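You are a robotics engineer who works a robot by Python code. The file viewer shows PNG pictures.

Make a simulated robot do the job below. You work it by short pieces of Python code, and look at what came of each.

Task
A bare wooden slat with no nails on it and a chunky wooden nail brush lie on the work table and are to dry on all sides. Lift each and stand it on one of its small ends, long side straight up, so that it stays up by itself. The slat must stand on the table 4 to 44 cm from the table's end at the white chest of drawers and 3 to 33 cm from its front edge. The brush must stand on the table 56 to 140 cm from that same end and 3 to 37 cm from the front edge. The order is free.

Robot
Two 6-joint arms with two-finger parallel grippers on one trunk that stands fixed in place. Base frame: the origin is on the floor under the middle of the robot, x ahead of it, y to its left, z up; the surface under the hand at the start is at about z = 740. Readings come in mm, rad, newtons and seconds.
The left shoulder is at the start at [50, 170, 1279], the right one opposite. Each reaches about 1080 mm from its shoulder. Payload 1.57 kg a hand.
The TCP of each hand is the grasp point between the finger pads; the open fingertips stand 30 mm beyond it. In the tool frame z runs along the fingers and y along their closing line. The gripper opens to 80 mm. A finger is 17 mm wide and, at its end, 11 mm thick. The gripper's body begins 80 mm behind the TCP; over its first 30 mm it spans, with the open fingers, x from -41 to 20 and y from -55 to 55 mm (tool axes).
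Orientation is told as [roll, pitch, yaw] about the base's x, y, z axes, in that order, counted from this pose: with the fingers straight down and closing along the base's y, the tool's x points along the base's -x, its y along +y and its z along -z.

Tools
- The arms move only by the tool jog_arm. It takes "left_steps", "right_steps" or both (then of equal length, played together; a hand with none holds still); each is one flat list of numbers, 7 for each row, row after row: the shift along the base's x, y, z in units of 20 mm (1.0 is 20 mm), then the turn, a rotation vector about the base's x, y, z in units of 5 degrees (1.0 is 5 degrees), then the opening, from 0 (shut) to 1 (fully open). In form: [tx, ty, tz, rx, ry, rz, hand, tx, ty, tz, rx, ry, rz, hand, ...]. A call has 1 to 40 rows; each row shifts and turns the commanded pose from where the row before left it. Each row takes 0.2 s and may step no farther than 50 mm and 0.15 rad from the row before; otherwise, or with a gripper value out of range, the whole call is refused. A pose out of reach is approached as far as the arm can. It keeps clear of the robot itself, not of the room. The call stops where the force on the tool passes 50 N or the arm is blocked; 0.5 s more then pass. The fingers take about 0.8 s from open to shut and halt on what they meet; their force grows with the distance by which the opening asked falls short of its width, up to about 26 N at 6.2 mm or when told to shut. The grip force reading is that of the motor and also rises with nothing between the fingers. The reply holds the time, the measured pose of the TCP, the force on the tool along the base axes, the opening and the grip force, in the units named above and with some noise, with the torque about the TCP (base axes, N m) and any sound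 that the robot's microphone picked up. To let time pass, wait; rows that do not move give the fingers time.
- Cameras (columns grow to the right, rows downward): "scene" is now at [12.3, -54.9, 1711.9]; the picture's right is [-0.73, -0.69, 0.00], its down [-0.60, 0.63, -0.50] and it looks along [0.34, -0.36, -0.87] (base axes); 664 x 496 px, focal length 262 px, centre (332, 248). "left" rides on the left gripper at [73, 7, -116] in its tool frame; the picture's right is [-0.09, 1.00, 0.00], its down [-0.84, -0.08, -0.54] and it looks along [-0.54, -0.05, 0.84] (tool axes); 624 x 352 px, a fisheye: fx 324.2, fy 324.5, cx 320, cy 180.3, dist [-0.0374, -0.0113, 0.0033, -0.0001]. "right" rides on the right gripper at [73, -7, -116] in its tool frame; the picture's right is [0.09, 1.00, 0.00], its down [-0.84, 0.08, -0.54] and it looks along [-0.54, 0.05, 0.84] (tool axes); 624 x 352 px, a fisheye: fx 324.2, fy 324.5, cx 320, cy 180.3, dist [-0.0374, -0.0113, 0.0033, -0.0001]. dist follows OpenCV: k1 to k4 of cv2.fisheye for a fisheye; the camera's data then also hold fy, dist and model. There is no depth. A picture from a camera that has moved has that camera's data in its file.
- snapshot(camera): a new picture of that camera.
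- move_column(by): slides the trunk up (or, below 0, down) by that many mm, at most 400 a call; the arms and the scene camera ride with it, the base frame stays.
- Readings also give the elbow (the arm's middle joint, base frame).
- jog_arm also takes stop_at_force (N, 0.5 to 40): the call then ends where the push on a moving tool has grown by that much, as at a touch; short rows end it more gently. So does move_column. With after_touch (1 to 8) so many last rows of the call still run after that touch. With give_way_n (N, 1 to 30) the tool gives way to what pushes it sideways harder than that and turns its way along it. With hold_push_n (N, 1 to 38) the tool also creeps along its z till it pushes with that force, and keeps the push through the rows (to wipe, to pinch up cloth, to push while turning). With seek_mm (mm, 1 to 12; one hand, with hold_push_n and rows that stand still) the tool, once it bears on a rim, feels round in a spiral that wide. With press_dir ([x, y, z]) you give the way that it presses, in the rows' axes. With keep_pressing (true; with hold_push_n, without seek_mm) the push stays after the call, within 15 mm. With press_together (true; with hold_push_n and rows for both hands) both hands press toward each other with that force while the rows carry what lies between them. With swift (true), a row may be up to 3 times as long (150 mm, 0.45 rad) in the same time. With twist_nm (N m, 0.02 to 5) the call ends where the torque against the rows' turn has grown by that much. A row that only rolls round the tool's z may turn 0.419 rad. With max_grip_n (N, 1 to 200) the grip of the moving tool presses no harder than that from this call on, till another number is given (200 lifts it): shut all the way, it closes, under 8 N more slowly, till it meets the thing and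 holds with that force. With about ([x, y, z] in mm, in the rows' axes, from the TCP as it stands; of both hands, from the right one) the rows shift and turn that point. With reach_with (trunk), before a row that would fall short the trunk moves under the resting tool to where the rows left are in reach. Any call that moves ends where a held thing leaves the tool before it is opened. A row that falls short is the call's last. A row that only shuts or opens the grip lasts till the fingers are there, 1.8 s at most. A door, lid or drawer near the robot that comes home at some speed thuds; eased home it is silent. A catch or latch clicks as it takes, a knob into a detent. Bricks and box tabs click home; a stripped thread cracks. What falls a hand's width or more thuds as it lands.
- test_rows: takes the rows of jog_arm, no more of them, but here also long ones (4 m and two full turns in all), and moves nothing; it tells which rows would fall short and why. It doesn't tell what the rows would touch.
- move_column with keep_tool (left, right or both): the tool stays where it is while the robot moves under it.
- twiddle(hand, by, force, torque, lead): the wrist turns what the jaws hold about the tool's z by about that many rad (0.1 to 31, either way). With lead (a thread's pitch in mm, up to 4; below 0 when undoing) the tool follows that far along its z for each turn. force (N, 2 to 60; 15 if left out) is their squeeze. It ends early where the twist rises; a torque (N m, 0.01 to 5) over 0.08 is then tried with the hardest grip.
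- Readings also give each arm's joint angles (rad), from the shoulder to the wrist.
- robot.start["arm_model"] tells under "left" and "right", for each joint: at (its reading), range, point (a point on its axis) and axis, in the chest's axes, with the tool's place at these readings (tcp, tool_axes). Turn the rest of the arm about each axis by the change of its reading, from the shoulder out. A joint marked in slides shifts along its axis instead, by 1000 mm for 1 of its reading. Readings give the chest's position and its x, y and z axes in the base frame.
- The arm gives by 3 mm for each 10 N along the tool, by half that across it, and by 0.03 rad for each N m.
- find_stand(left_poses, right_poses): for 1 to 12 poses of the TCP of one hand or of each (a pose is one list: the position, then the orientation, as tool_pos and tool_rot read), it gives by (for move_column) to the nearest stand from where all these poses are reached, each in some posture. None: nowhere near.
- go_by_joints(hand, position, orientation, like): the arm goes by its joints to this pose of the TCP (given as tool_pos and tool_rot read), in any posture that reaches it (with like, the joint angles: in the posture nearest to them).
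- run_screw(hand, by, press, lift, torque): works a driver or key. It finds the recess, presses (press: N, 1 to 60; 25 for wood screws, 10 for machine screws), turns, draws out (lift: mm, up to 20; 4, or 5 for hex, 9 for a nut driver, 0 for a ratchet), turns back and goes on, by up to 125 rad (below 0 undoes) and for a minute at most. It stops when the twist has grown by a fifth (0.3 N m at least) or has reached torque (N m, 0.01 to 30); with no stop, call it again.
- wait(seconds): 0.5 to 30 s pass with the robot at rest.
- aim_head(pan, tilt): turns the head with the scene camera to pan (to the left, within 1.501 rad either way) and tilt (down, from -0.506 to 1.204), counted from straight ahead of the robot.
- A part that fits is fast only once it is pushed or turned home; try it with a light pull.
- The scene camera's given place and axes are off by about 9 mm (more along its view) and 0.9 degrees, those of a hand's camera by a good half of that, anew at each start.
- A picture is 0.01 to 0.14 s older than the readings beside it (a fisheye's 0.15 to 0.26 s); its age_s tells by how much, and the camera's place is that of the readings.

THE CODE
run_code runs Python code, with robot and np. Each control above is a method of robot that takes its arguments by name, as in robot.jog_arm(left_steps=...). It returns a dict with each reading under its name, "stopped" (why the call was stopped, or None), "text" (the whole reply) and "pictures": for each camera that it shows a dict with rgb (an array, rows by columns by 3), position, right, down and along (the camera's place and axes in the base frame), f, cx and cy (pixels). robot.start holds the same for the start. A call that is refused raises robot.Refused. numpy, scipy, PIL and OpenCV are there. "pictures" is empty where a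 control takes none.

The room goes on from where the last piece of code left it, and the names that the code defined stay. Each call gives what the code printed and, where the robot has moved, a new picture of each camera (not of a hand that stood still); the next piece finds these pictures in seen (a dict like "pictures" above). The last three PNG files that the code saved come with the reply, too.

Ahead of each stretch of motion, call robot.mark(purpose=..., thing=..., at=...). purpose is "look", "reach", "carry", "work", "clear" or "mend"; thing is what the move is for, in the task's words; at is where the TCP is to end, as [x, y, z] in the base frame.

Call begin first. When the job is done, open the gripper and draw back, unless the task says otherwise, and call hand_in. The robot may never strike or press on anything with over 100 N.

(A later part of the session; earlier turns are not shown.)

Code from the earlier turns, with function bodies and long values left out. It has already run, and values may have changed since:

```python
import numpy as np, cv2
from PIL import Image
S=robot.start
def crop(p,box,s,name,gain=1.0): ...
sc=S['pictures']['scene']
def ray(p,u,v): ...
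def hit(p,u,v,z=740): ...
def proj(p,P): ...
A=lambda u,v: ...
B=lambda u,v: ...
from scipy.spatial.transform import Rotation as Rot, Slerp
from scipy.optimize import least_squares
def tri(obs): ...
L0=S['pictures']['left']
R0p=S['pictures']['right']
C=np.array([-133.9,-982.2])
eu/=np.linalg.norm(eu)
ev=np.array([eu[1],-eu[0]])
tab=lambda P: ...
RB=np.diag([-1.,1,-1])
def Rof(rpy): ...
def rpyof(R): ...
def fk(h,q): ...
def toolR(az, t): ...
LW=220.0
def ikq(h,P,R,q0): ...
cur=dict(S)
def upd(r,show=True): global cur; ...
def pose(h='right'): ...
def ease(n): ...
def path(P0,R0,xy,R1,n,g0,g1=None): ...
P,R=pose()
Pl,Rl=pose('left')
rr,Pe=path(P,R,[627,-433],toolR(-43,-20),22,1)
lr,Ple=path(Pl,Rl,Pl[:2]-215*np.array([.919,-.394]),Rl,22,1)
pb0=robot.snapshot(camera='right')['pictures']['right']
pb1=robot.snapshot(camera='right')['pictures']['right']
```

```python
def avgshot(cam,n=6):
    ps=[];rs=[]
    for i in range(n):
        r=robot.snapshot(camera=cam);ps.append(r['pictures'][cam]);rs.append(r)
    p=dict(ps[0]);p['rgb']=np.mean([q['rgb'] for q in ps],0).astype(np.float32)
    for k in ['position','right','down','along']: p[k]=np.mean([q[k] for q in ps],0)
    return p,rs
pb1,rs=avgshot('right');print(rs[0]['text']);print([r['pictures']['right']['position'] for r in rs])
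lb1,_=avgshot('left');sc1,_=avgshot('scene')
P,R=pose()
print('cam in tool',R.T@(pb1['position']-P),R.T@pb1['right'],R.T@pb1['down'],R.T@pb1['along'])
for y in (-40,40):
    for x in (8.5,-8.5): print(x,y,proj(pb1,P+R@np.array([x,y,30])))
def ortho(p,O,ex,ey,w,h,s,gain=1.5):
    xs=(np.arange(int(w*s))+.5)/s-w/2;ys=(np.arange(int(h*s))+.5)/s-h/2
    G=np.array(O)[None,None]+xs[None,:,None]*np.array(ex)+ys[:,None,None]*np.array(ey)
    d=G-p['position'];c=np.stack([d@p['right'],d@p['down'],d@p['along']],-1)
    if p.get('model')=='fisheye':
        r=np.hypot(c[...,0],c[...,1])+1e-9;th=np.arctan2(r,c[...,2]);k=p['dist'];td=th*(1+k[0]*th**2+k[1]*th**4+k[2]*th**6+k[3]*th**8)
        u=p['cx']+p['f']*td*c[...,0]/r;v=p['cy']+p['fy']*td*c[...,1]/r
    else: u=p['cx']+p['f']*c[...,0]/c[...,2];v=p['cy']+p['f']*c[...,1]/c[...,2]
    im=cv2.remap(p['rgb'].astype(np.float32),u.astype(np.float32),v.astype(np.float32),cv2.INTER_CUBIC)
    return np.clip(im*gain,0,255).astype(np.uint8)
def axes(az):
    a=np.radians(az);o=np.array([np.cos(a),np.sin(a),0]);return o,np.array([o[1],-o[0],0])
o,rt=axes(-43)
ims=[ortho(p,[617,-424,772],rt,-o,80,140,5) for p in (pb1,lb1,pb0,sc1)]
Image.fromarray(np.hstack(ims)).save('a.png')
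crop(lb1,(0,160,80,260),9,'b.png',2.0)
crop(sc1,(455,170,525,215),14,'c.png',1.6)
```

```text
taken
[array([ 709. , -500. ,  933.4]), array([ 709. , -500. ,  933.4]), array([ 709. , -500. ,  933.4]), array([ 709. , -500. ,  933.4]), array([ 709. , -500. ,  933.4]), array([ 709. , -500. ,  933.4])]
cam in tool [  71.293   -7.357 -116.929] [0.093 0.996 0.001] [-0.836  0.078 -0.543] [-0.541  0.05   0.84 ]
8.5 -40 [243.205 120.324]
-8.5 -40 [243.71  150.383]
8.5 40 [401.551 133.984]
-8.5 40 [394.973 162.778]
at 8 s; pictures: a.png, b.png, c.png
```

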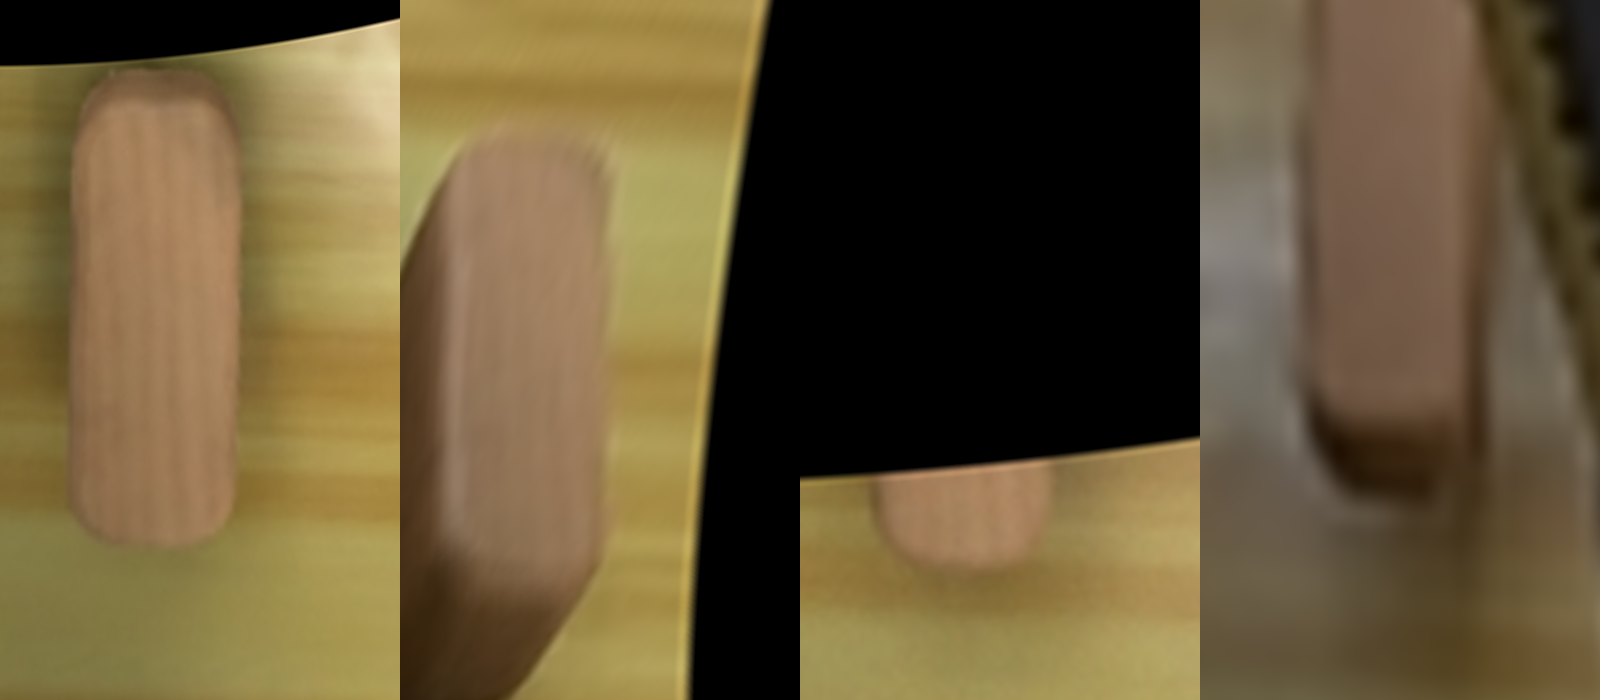

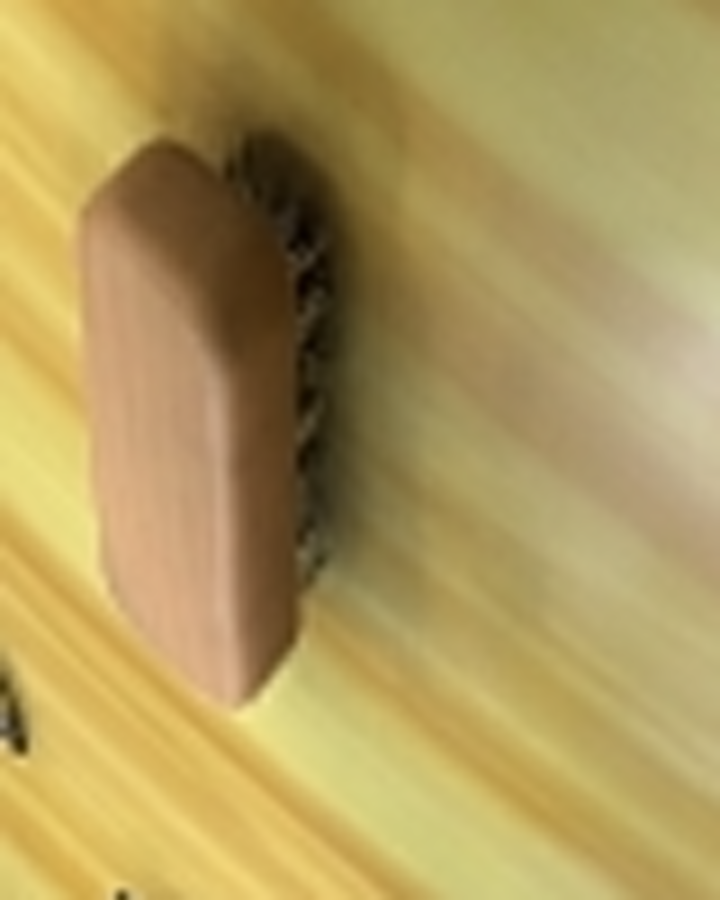

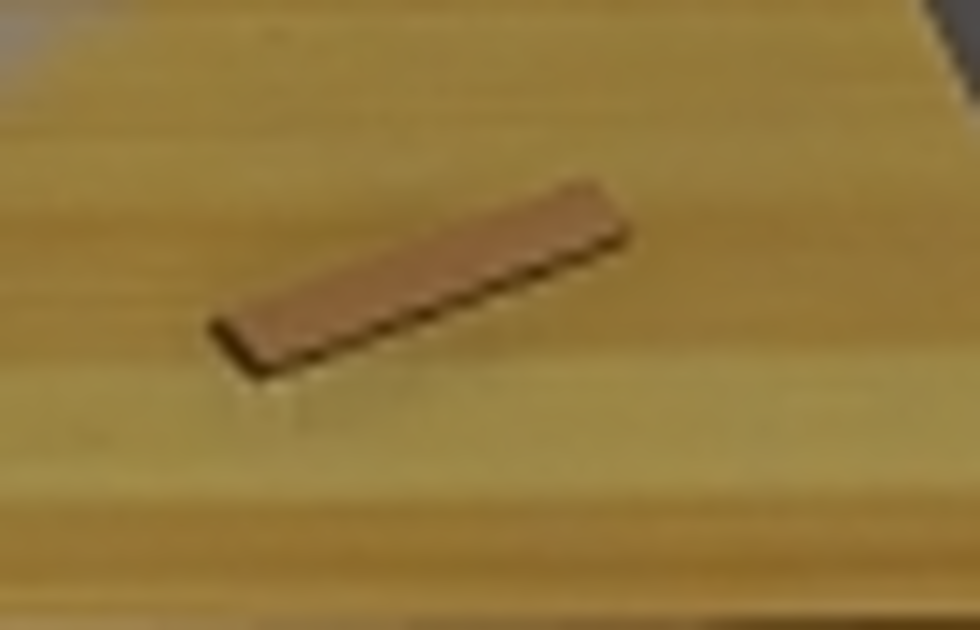

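```python
log=[(np.array(S['right_tool_pos']),Rof(S['right_tool_rot']),R0p),(np.array([625.8,-432.9,1070.9]),Rof([-0.001,-0.35,2.389]),pb0),(*pose(),pb1)]
def look(n=4):
    p,_=avgshot('right',n);log.append((*pose(),p));return p
def camR(p):
    M=np.c_[p['right'],p['down'],p['along']];U,_,V=np.linalg.svd(M);return U@V
def tcp_of(p):
    t=np.mean([camR(q).T@(P-q['position']) for P,R,q in log],0)
    Q=Rot.from_matrix([camR(q).T@R for P,R,q in log]).mean().as_matrix()
    return p['position']+camR(p)@t,camR(p)@Q
P,R=tcp_of(pb1);print(P,rpyof(R))
tgt=np.array([617,-424,779.])+15*o-5.6*rt;print(tgt)
robot.mark(purpose='reach',thing='nail brush',at=[float(x) for x in tgt])
d=(tgt-P)/20/2
upd(robot.jog_arm(right_steps=[float(d[0]),float(d[1]),0,0,0,-0.04,0.8]*2))
upd(robot.move_column(by=float(tgt[2]-P[2])))
pb2=look();lb2,_=avgshot('left',4)
print(tcp_of(pb2)[0])
crop(pb2,(0,0,624,352),2,'a.png',1.4);crop(lb2,(0,150,160,352),5,'b.png',2.0)
```

```text
[ 625.508 -430.562  848.429] [-0.002 -0.35   2.389]
[ 631.789 -430.134  779.   ]
stopped: None t 9.6
  right_tool_pos [631.0, -431.4, 850.7]
  right_tool_rot [-0.001, -0.353, 2.38]
  right_wrist_force [-0.4, 0.1, -0.9]
  right_ft_torque [-0.03, 0.0, -0.03]
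  right_opening 64.1
  right_grip_force 0.1
  right_joint angles [0.457, 0.0, 0.168, 0.14, 0.112, -1.906, -2.82]
  left_tool_pos [571.2, -53.1, 837.2]
  chest position [0.7, -1.4, 1058.0]
stopped: None t 10.9
  right_tool_pos [632.0, -432.1, 781.0]
  right_tool_rot [-0.001, -0.351, 2.379]
  right_wrist_force [-0.3, 0.3, 0.2]
  right_ft_torque [-0.02, -0.03, 0.02]
  right_opening 64.2
  right_grip_force 0.0
  right_joint angles [0.459, 0.0, 0.169, 0.14, 0.112, -1.904, -2.82]
  left_tool_pos [572.2, -52.7, 768.7]
  chest position [1.4, -0.5, 988.2]
[ 632.571 -430.996  780.602]
at 11 s; pictures: scene, right, left, a.png, b.png
```

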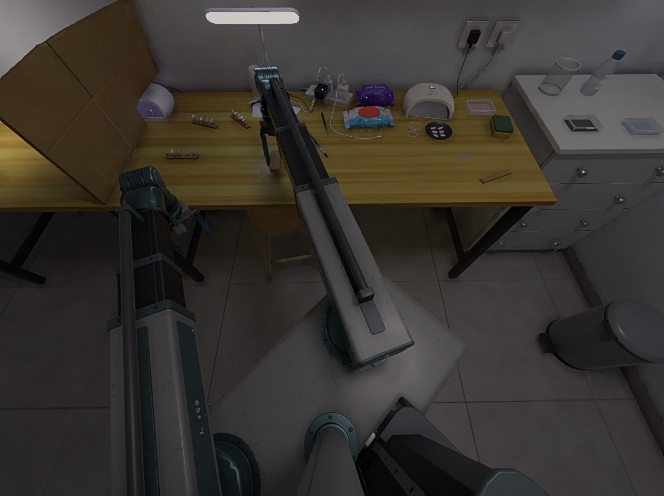

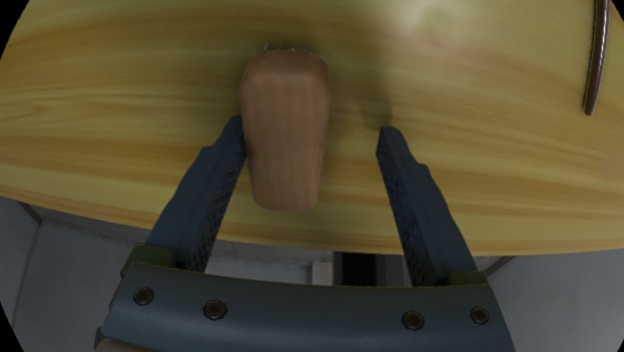

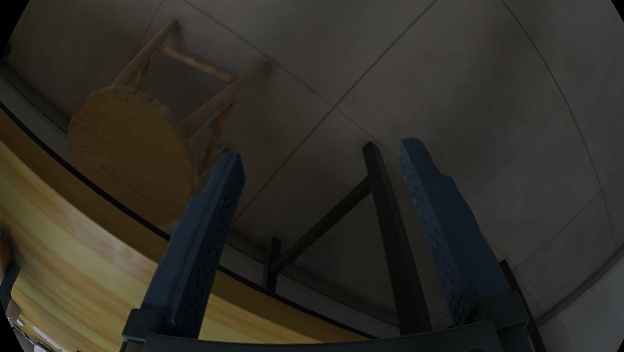

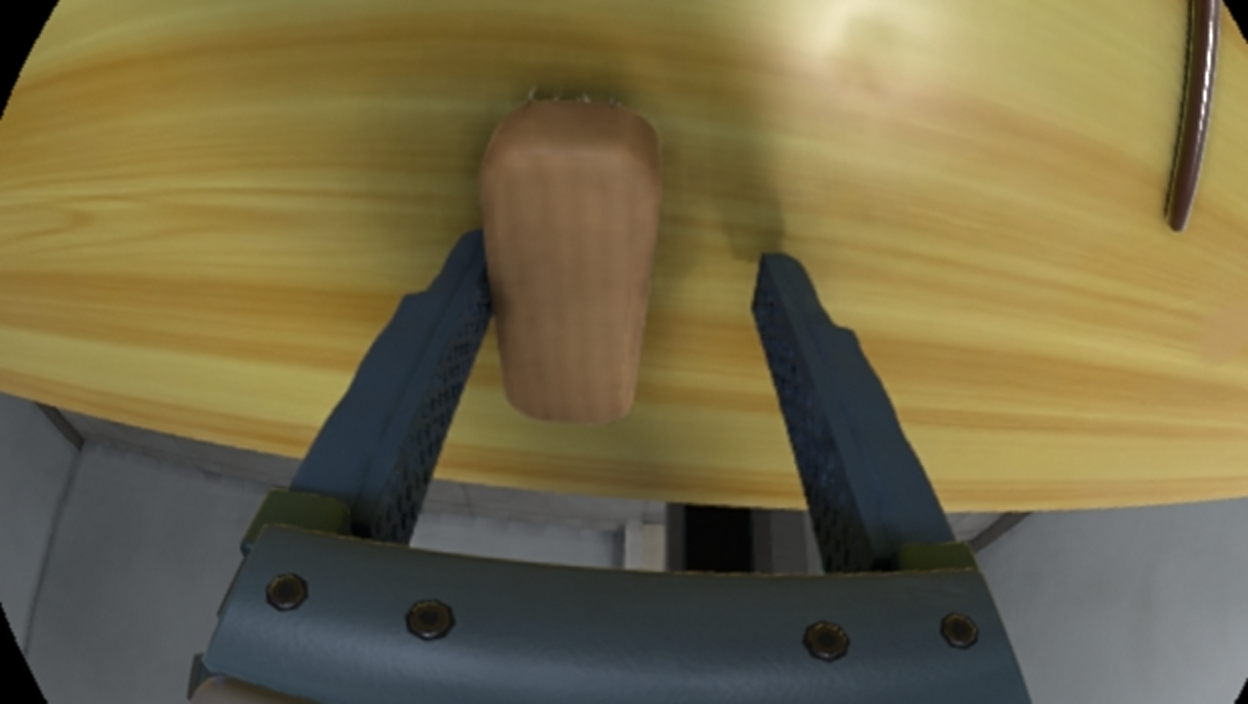

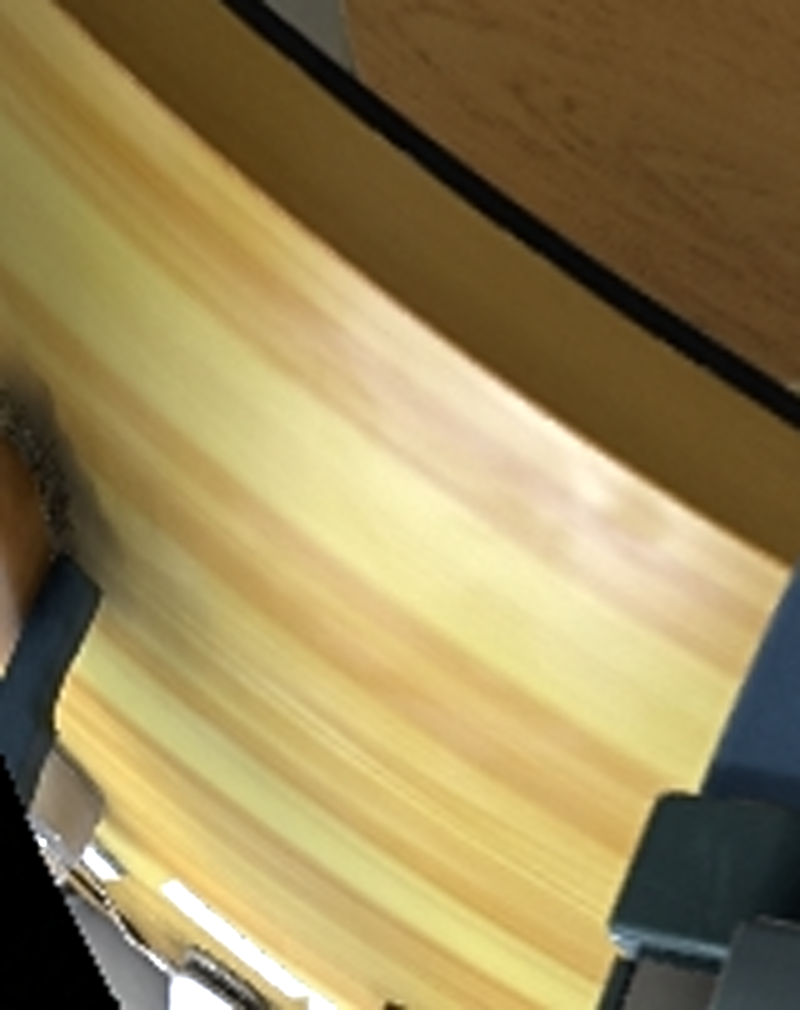

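```python
print(hit(pb1,538,46,744),hit(pb2,589,115,744),hit(R0p,363.5,125,744))
print(pb1['position'],pb2['position'],pb1['along'],pb2['along'],pb1['right'],pb2['right'])
ims=[ortho(p,[617,-424,772],rt,-o,80,140,5) for p in (pb1,pb2)]
Image.fromarray(np.hstack(ims)).save('a.png')
ims=[ortho(p,[570,-380,740],rt,-o,600,260,2) for p in (pb1,pb2)]
Image.fromarray(np.vstack(ims)).save('b.png')
ims=[ortho(p,[570,-380,740],rt,-o,600,260,2) for p in (pb0,R0p)]
Image.fromarray(np.vstack(ims)).save('c.png')
```

```text
[ 550.866 -569.371  744.   ] [ 547.244 -572.365  744.   ] [ 536.941 -578.865  744.   ]
[ 709.  -500.   933.4] [ 715.9 -500.9  865.1] [-0.614  0.508 -0.604] [-0.612  0.514 -0.601] [-0.618 -0.786 -0.034] [-0.624 -0.781 -0.033]
at 11 s; pictures: a.png, b.png, c.png
```

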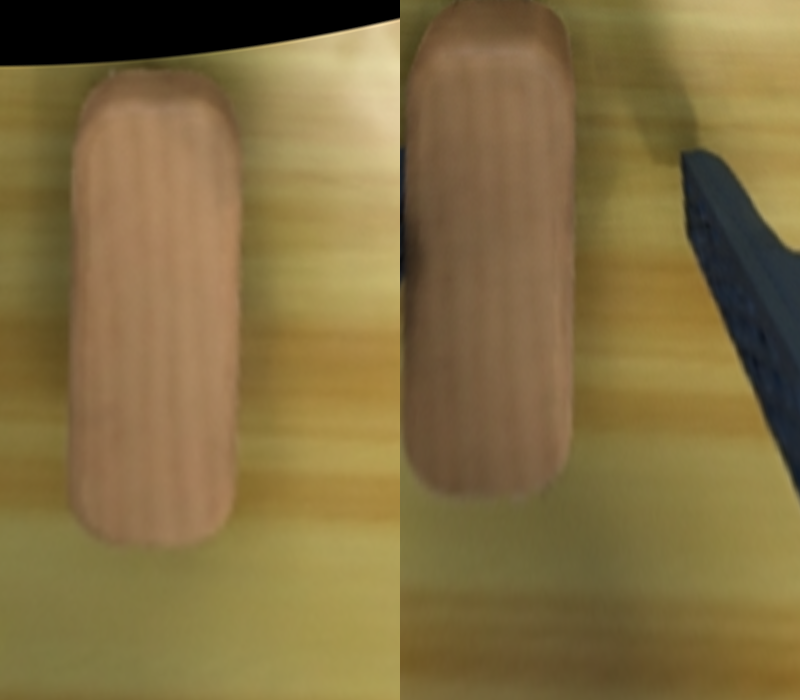

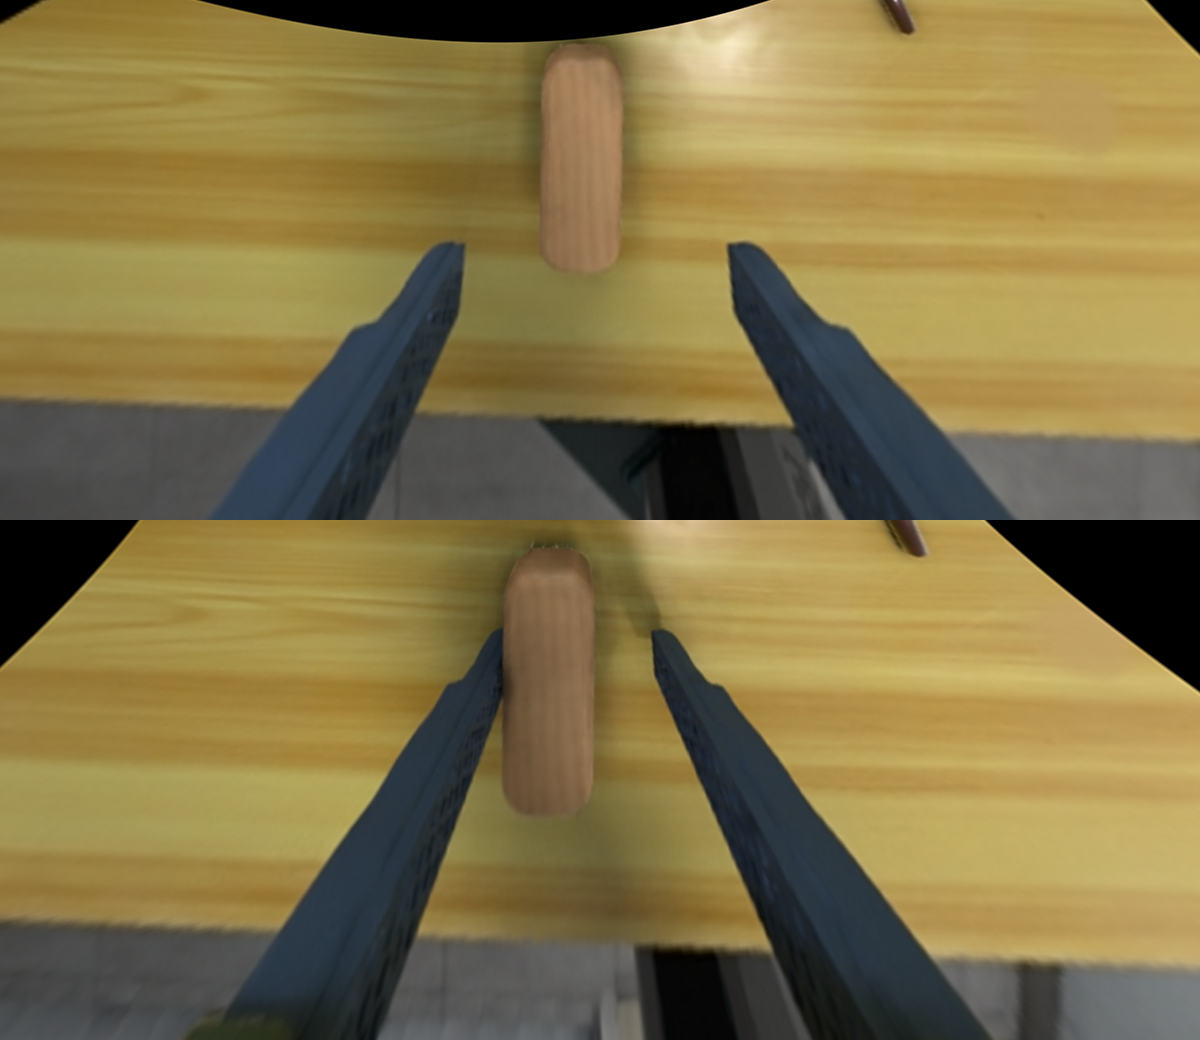

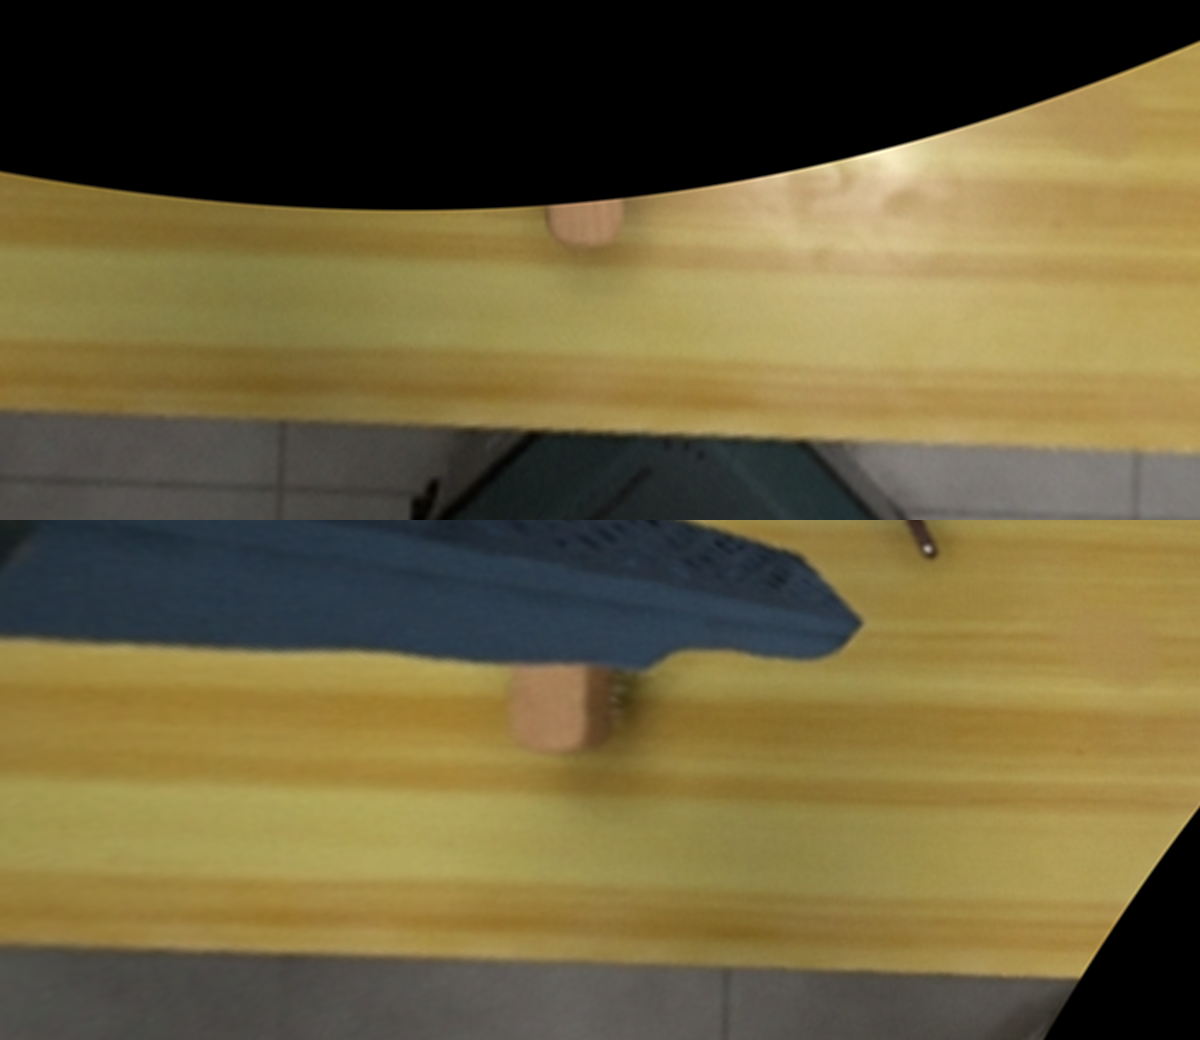

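```python
pchk=avgshot('right',3)[0]
print('change since last look',np.abs(pchk['rgb'][40:220,230:340]-pb2['rgb'][40:220,230:340]).mean())
P,R=tcp_of(pb2)
d=10*o-13*rt
robot.mark(purpose='reach',thing='nail brush',at=[float(x) for x in P+d])
upd(robot.jog_arm(right_steps=[float(d[0]/60),float(d[1]/60),0,0,0,0,0.75]*3))
pb3=look()
print(tcp_of(pb3)[0])
ims=[ortho(p,np.array([617,-424,772])+10*o-19*rt,rt,-o,100,140,5) for p in (pb2,pb3)]
Image.fromarray(np.hstack(ims)).save('a.png')
```

```text
change since last look 2.2442732
stopped: None t 12.0
  right_tool_pos [646.8, -428.1, 781.1]
  right_tool_rot [-0.002, -0.353, 2.381]
  right_wrist_force [-0.3, 1.4, -0.4]
  right_ft_torque [-0.01, 0.03, -0.03]
  right_opening 59.9
  right_grip_force 0.0
  right_joint angles [0.445, 0.0, 0.175, 0.147, 0.115, -1.906, -2.806]
  left_tool_pos [572.3, -52.9, 768.7]
  chest position [1.4, -0.6, 988.3]
[ 647.409 -428.145  780.55 ]
at 12 s; pictures: scene, right, a.png
```

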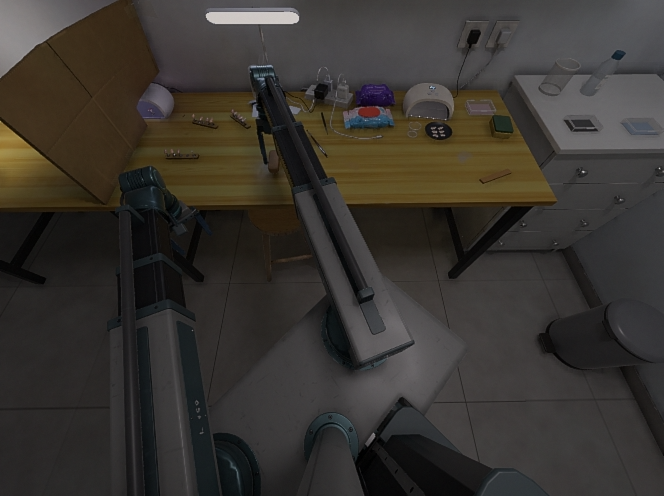

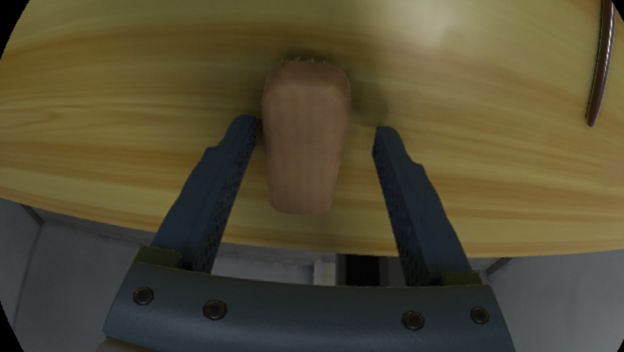

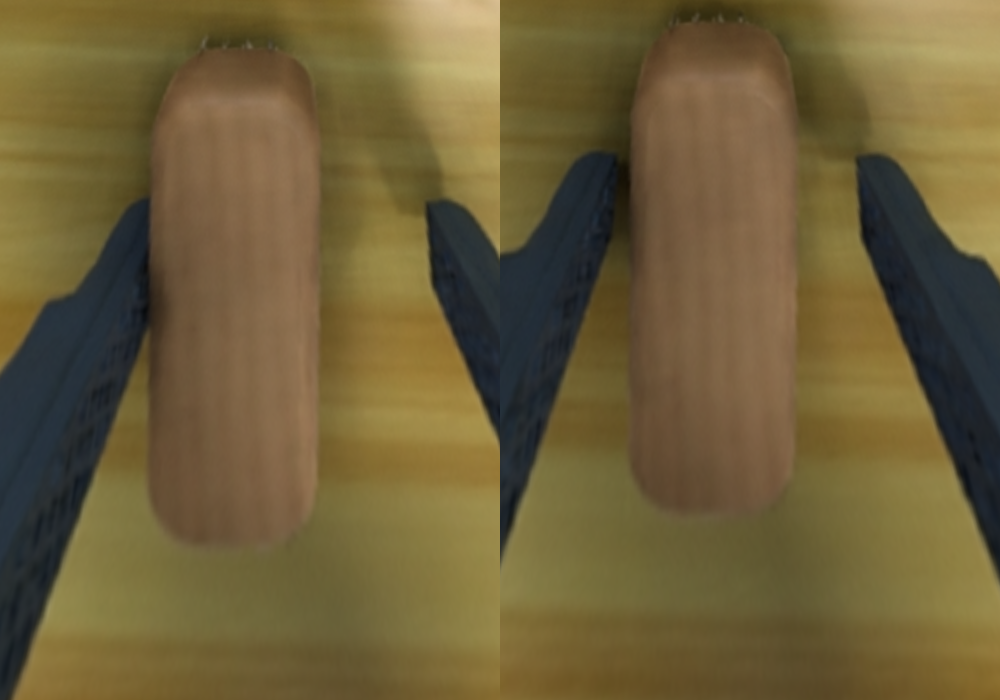

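```python
print(hit(pb2,589,115,744),hit(pb3,591,127,744))
pchk,rs=avgshot('right',4)
print(rs[0].keys(),[r['pictures']['right']['age_s'] for r in rs])
ims=[ortho(p,np.array([617,-424,772])+10*o-19*rt,rt,-o,70,140,5) for p in (pb2,pb3,seen['right'],pchk)]
Image.fromarray(np.hstack(ims)).save('a.png')
ims=[ortho(p,[610,-420,740],rt,-o,600,260,2,1.8) for p in (pb2,pchk)]
Image.fromarray(np.vstack(ims)).save('b.png')
```

```text
[ 547.244 -572.365  744.   ] [ 549.933 -570.66   744.   ]
dict_keys(['stopped', 'text', 'taken', 'pictures']) [0.172, 0.172, 0.172, 0.172]
at 12 s; pictures: a.png, b.png
```

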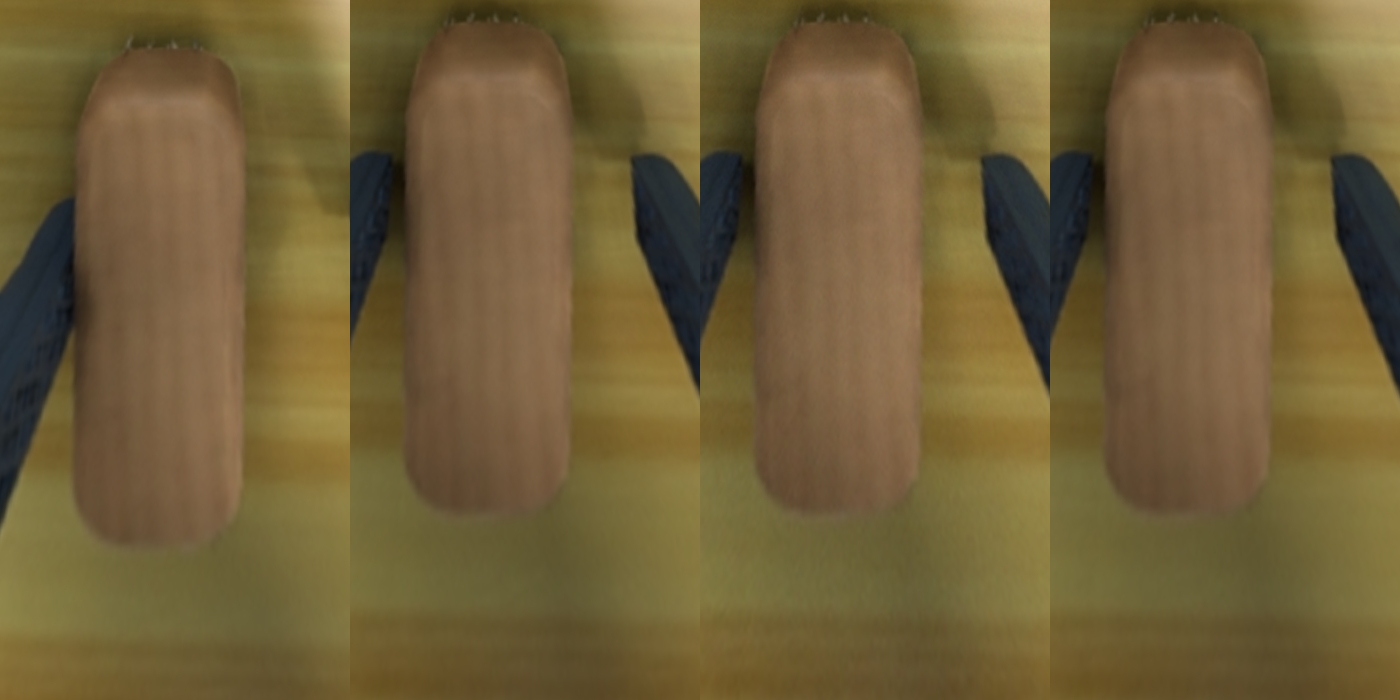

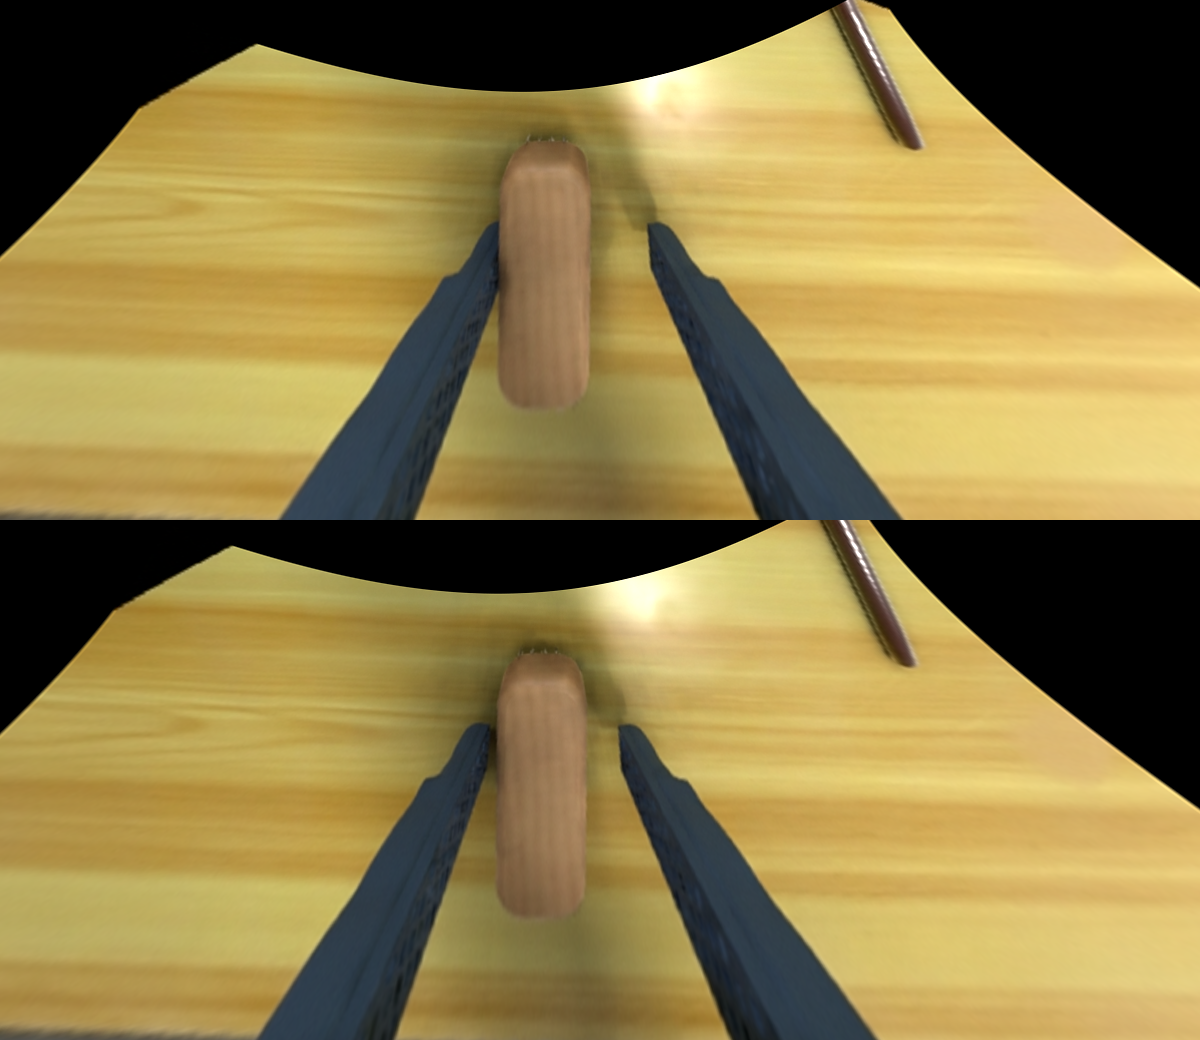

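```python
upd(robot.jog_arm(right_steps=[0,0,0,0,0,0,0.5, 0,0,0,0,0,0,0.0, 0,0,0,0,0,0,0.0]))
pb4=look();Pg,Rg=tcp_of(pb4);print(Pg,rpyof(Rg))
lb4,_=avgshot('left',4)
ims=[ortho(p,np.array([617,-424,772])+10*o-19*rt,rt,-o,100,140,5) for p in (pb3,pb4)]
Image.fromarray(np.hstack(ims)).save('a.png')
crop(lb4,(0,190,100,352),6,'b.png',2.0)
ims=[ortho(p,[570,-380,740],rt,-o,600,260,2) for p in (pb4,R0p)]
Image.fromarray(np.vstack(ims)).save('c.png')
```

```text
stopped: None t 13.3
  right_tool_pos [647.2, -427.9, 781.2]
  right_tool_rot [-0.002, -0.355, 2.381]
  right_wrist_force [1.5, 0.0, -0.3]
  right_ft_torque [0.03, 0.01, 0.0]
  right_opening 34.9
  right_grip_force 25.8
  right_joint angles [0.445, 0.0, 0.175, 0.147, 0.117, -1.908, -2.805]
  left_tool_pos [572.4, -52.8, 768.6]
  chest position [1.4, -0.6, 988.3]
[ 647.594 -427.93   780.763] [-0.003 -0.355  2.38 ]
at 13 s; pictures: scene, right, a.png, b.png, c.png
```

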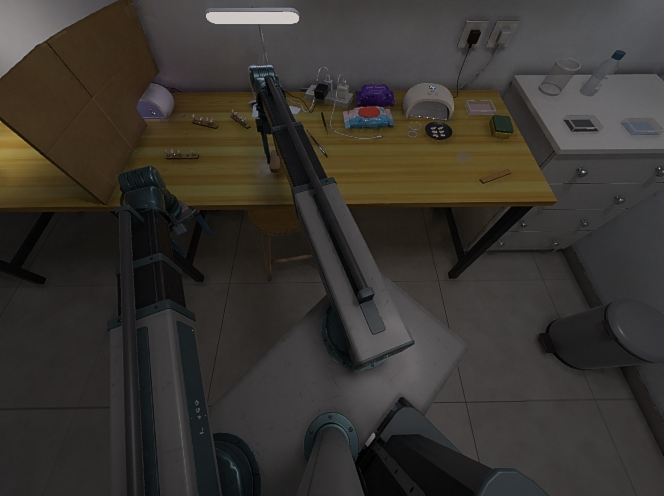

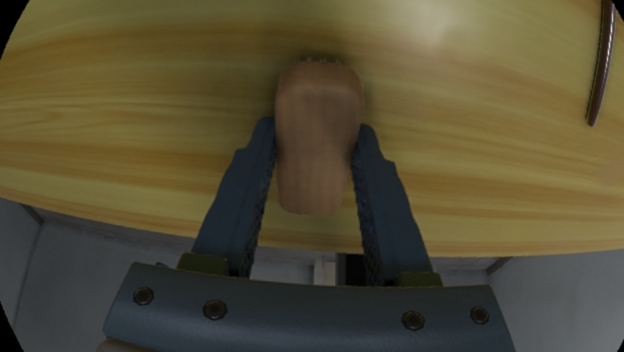

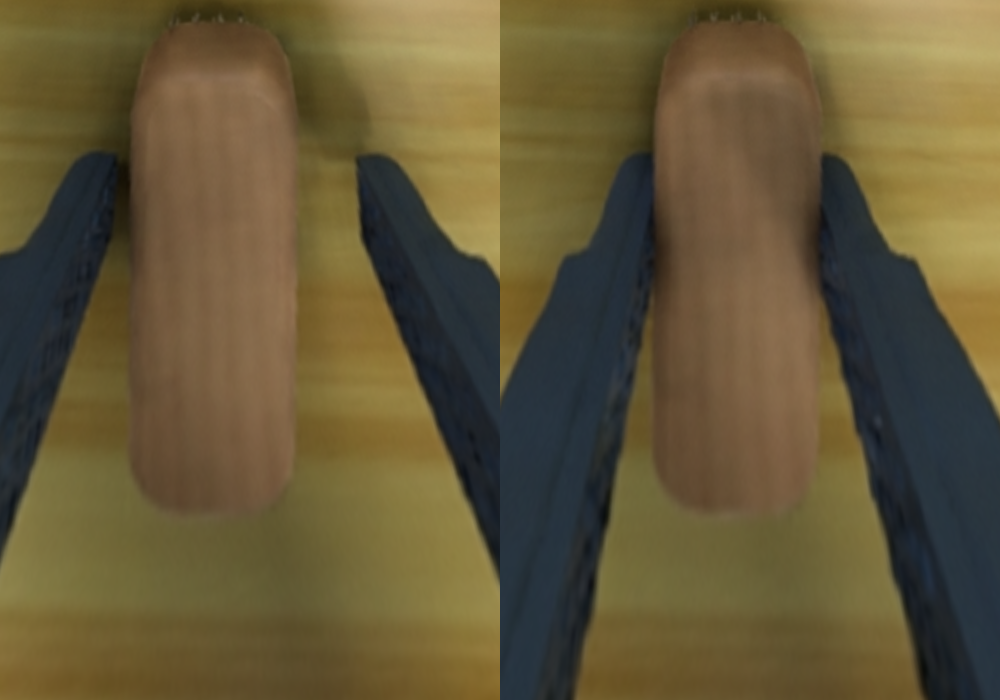

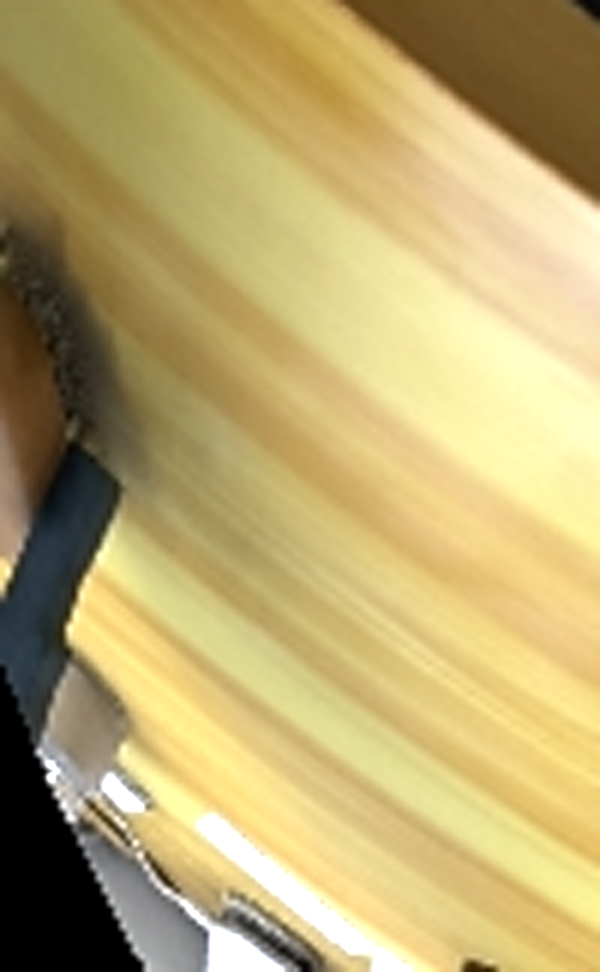

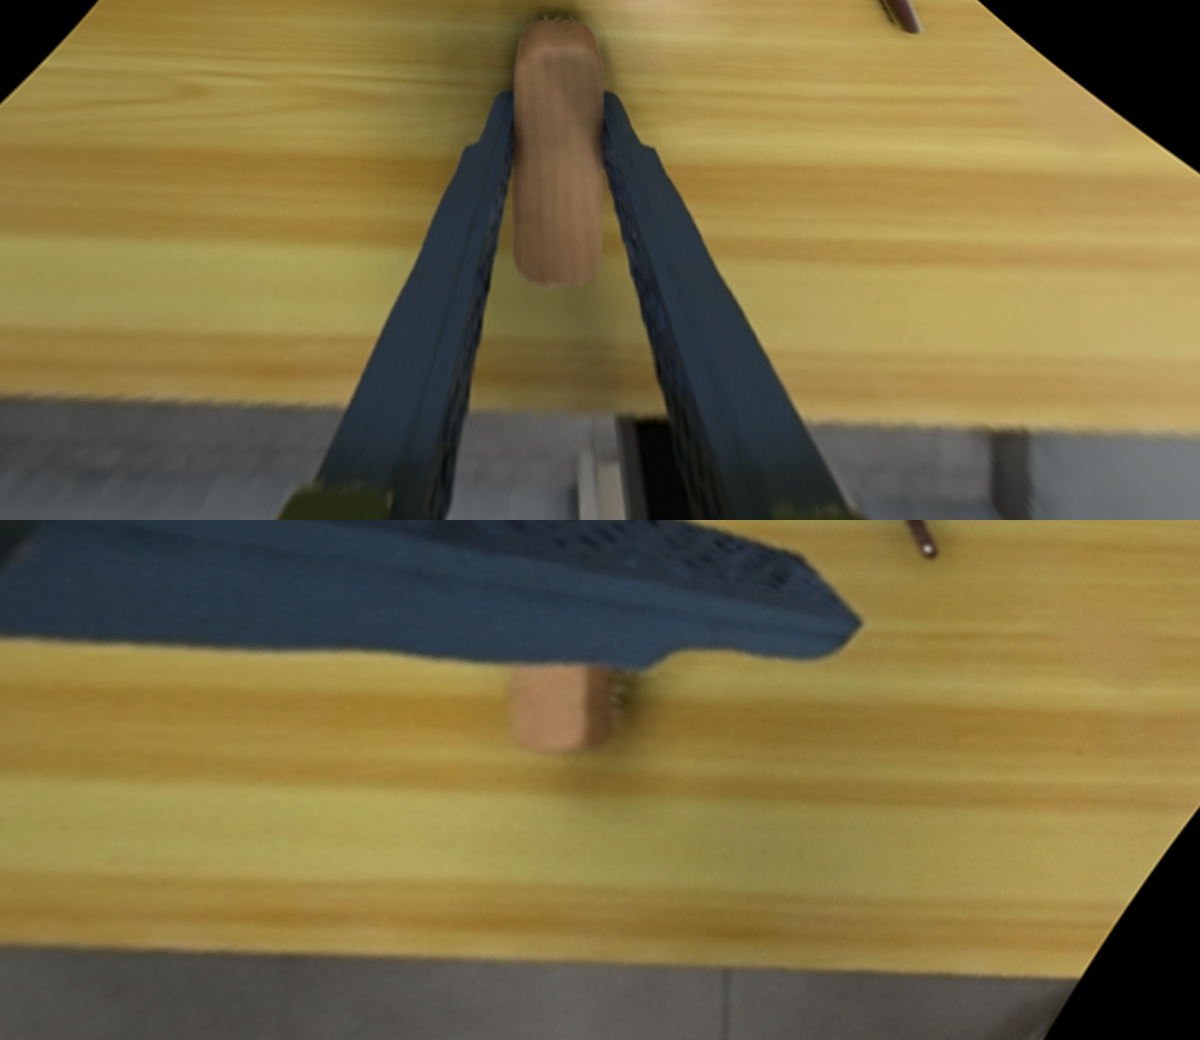

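```python
up=np.array([0,0,1.])
def upright(Rg):
    a=np.cross(up,Rg[:,1]);a/=np.linalg.norm(a)
    if a@Rg[:,0]<0:a=-a
    return a,Rot.from_rotvec(np.cross(a,up)*np.pi/2).as_matrix()@Rg
a_b,Rp=upright(Rg);a_bt=Rg.T@a_b
rr,Pe=path(Pg,Rg,[645,-435],Rp,18,0)
t=robot.test_rows(right_steps=rr)['text'];print(t,Pe)
robot.mark(purpose='carry',thing='nail brush',at=[645,-435,795])
upd(robot.move_column(by=60))
pb5=look();P,R=tcp_of(pb5)
if 'every row' in t and cur['right_opening']>30:
    rr,Pe=path(P,R,[645,-435],Rp,18,0)
    upd(robot.jog_arm(right_steps=rr))
pb6=look();P,R=tcp_of(pb6);print(P,'axis',R@a_bt)
Image.fromarray(np.clip(np.hstack([cv2.resize(p['rgb'][40:240,250:390],None,fx=3,fy=3,interpolation=cv2.INTER_CUBIC) for p in (pb4,pb5,pb6)])*1.5,0,255).astype(np.uint8)).save('a.png')
```

```text
every row is in reach [ 645.    -435.     910.466]
stopped: None t 14.6
  right_tool_pos [647.6, -428.4, 841.0]
  right_tool_rot [-0.002, -0.355, 2.381]
  right_wrist_force [0.2, -0.2, 0.0]
  right_ft_torque [0.01, -0.03, 0.0]
  right_opening 34.9
  right_grip_force 26.1
  right_joint angles [0.445, 0.0, 0.175, 0.147, 0.115, -1.906, -2.806]
  left_tool_pos [570.8, -53.3, 827.2]
  chest position [1.3, -0.8, 1050.1]
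stopped: None t 19.1
  right_tool_pos [644.6, -435.7, 971.7]
  right_tool_rot [0.003, 1.212, 2.382]
  right_wrist_force [-0.5, -0.1, -1.1]
  right_ft_torque [0.02, 0.0, 0.0]
  right_opening 34.9
  right_grip_force 25.8
  right_joint angles [0.269, 0.0, 0.044, 0.017, -0.906, -0.602, -2.147]
  left_tool_pos [571.7, -52.0, 827.6]
  chest position [0.9, -0.5, 1050.6]
[ 643.549 -436.075  972.106] axis [ 0.002 -0.001  1.   ]
at 19 s; pictures: scene, right, left, a.png
```

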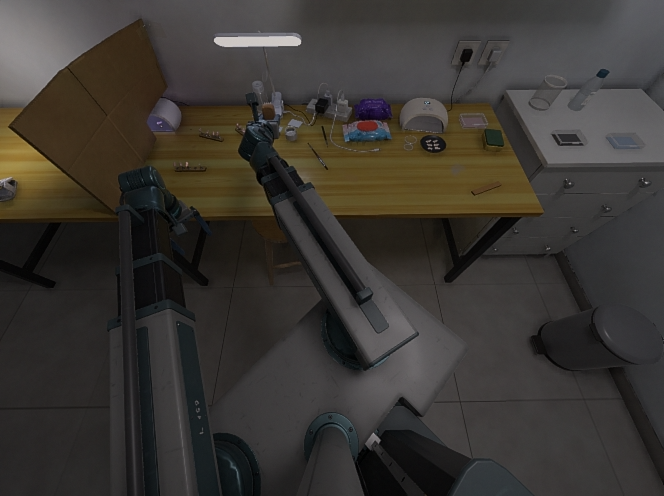

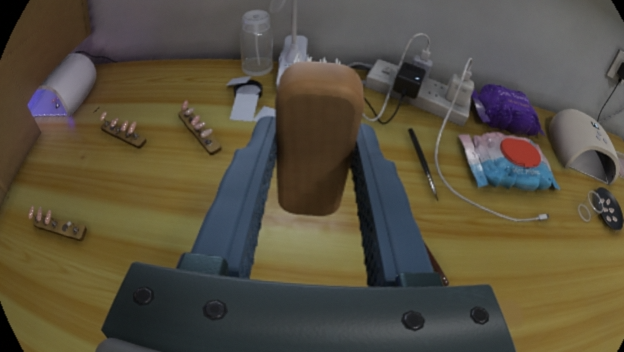

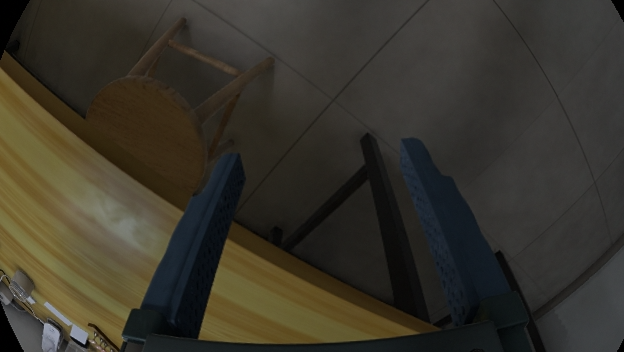

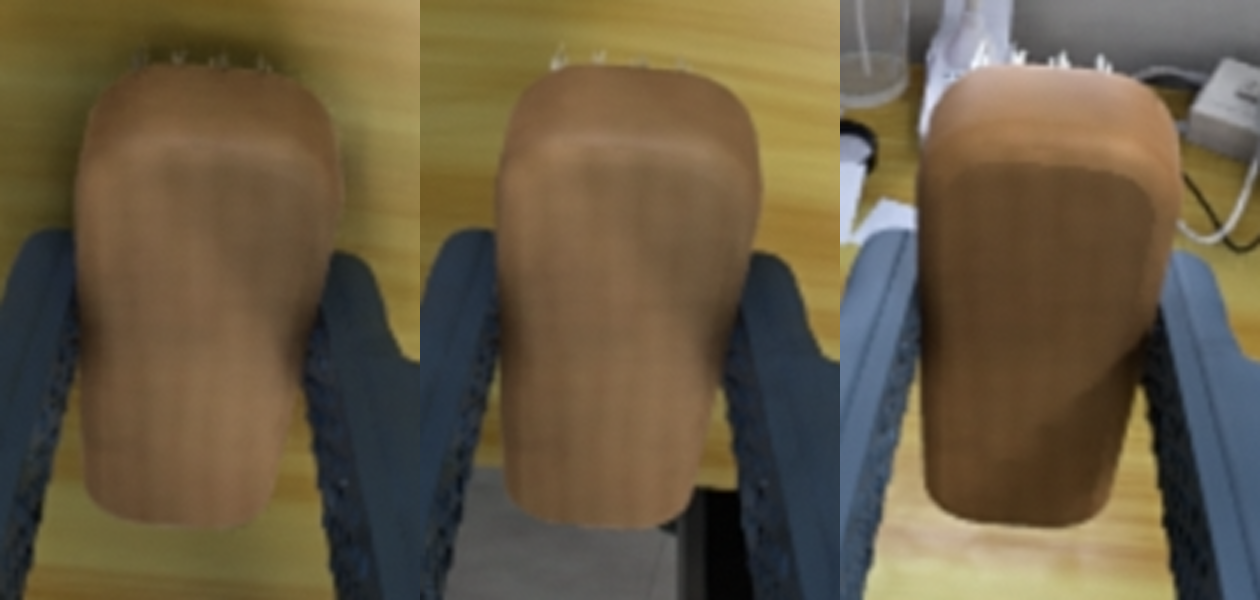

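```python
upd(robot.move_column(by=float(818-P[2])))
pb7=look();P,R=tcp_of(pb7);print(P,'axis',R@a_bt)
lb7,_=avgshot('left',4)
crop(pb7,(160,0,480,300),3,'a.png',1.4);crop(lb7,(0,190,160,352),6,'b.png',2.0)
```

```text
stopped: None t 21.4
  right_tool_pos [645.3, -435.8, 816.5]
  right_tool_rot [0.005, 1.212, 2.384]
  right_wrist_force [0.1, -0.4, 0.2]
  right_ft_torque [0.03, -0.03, 0.0]
  right_opening 34.9
  right_grip_force 26.1
  right_joint angles [0.269, 0.0, 0.044, 0.017, -0.908, -0.6, -2.145]
  left_tool_pos [571.3, -54.1, 674.5]
  chest position [0.9, 0.5, 894.3]
[ 644.564 -435.983  818.006] axis [ 0.001 -0.     1.   ]
at 21 s; pictures: scene, right, left, a.png, b.png
```

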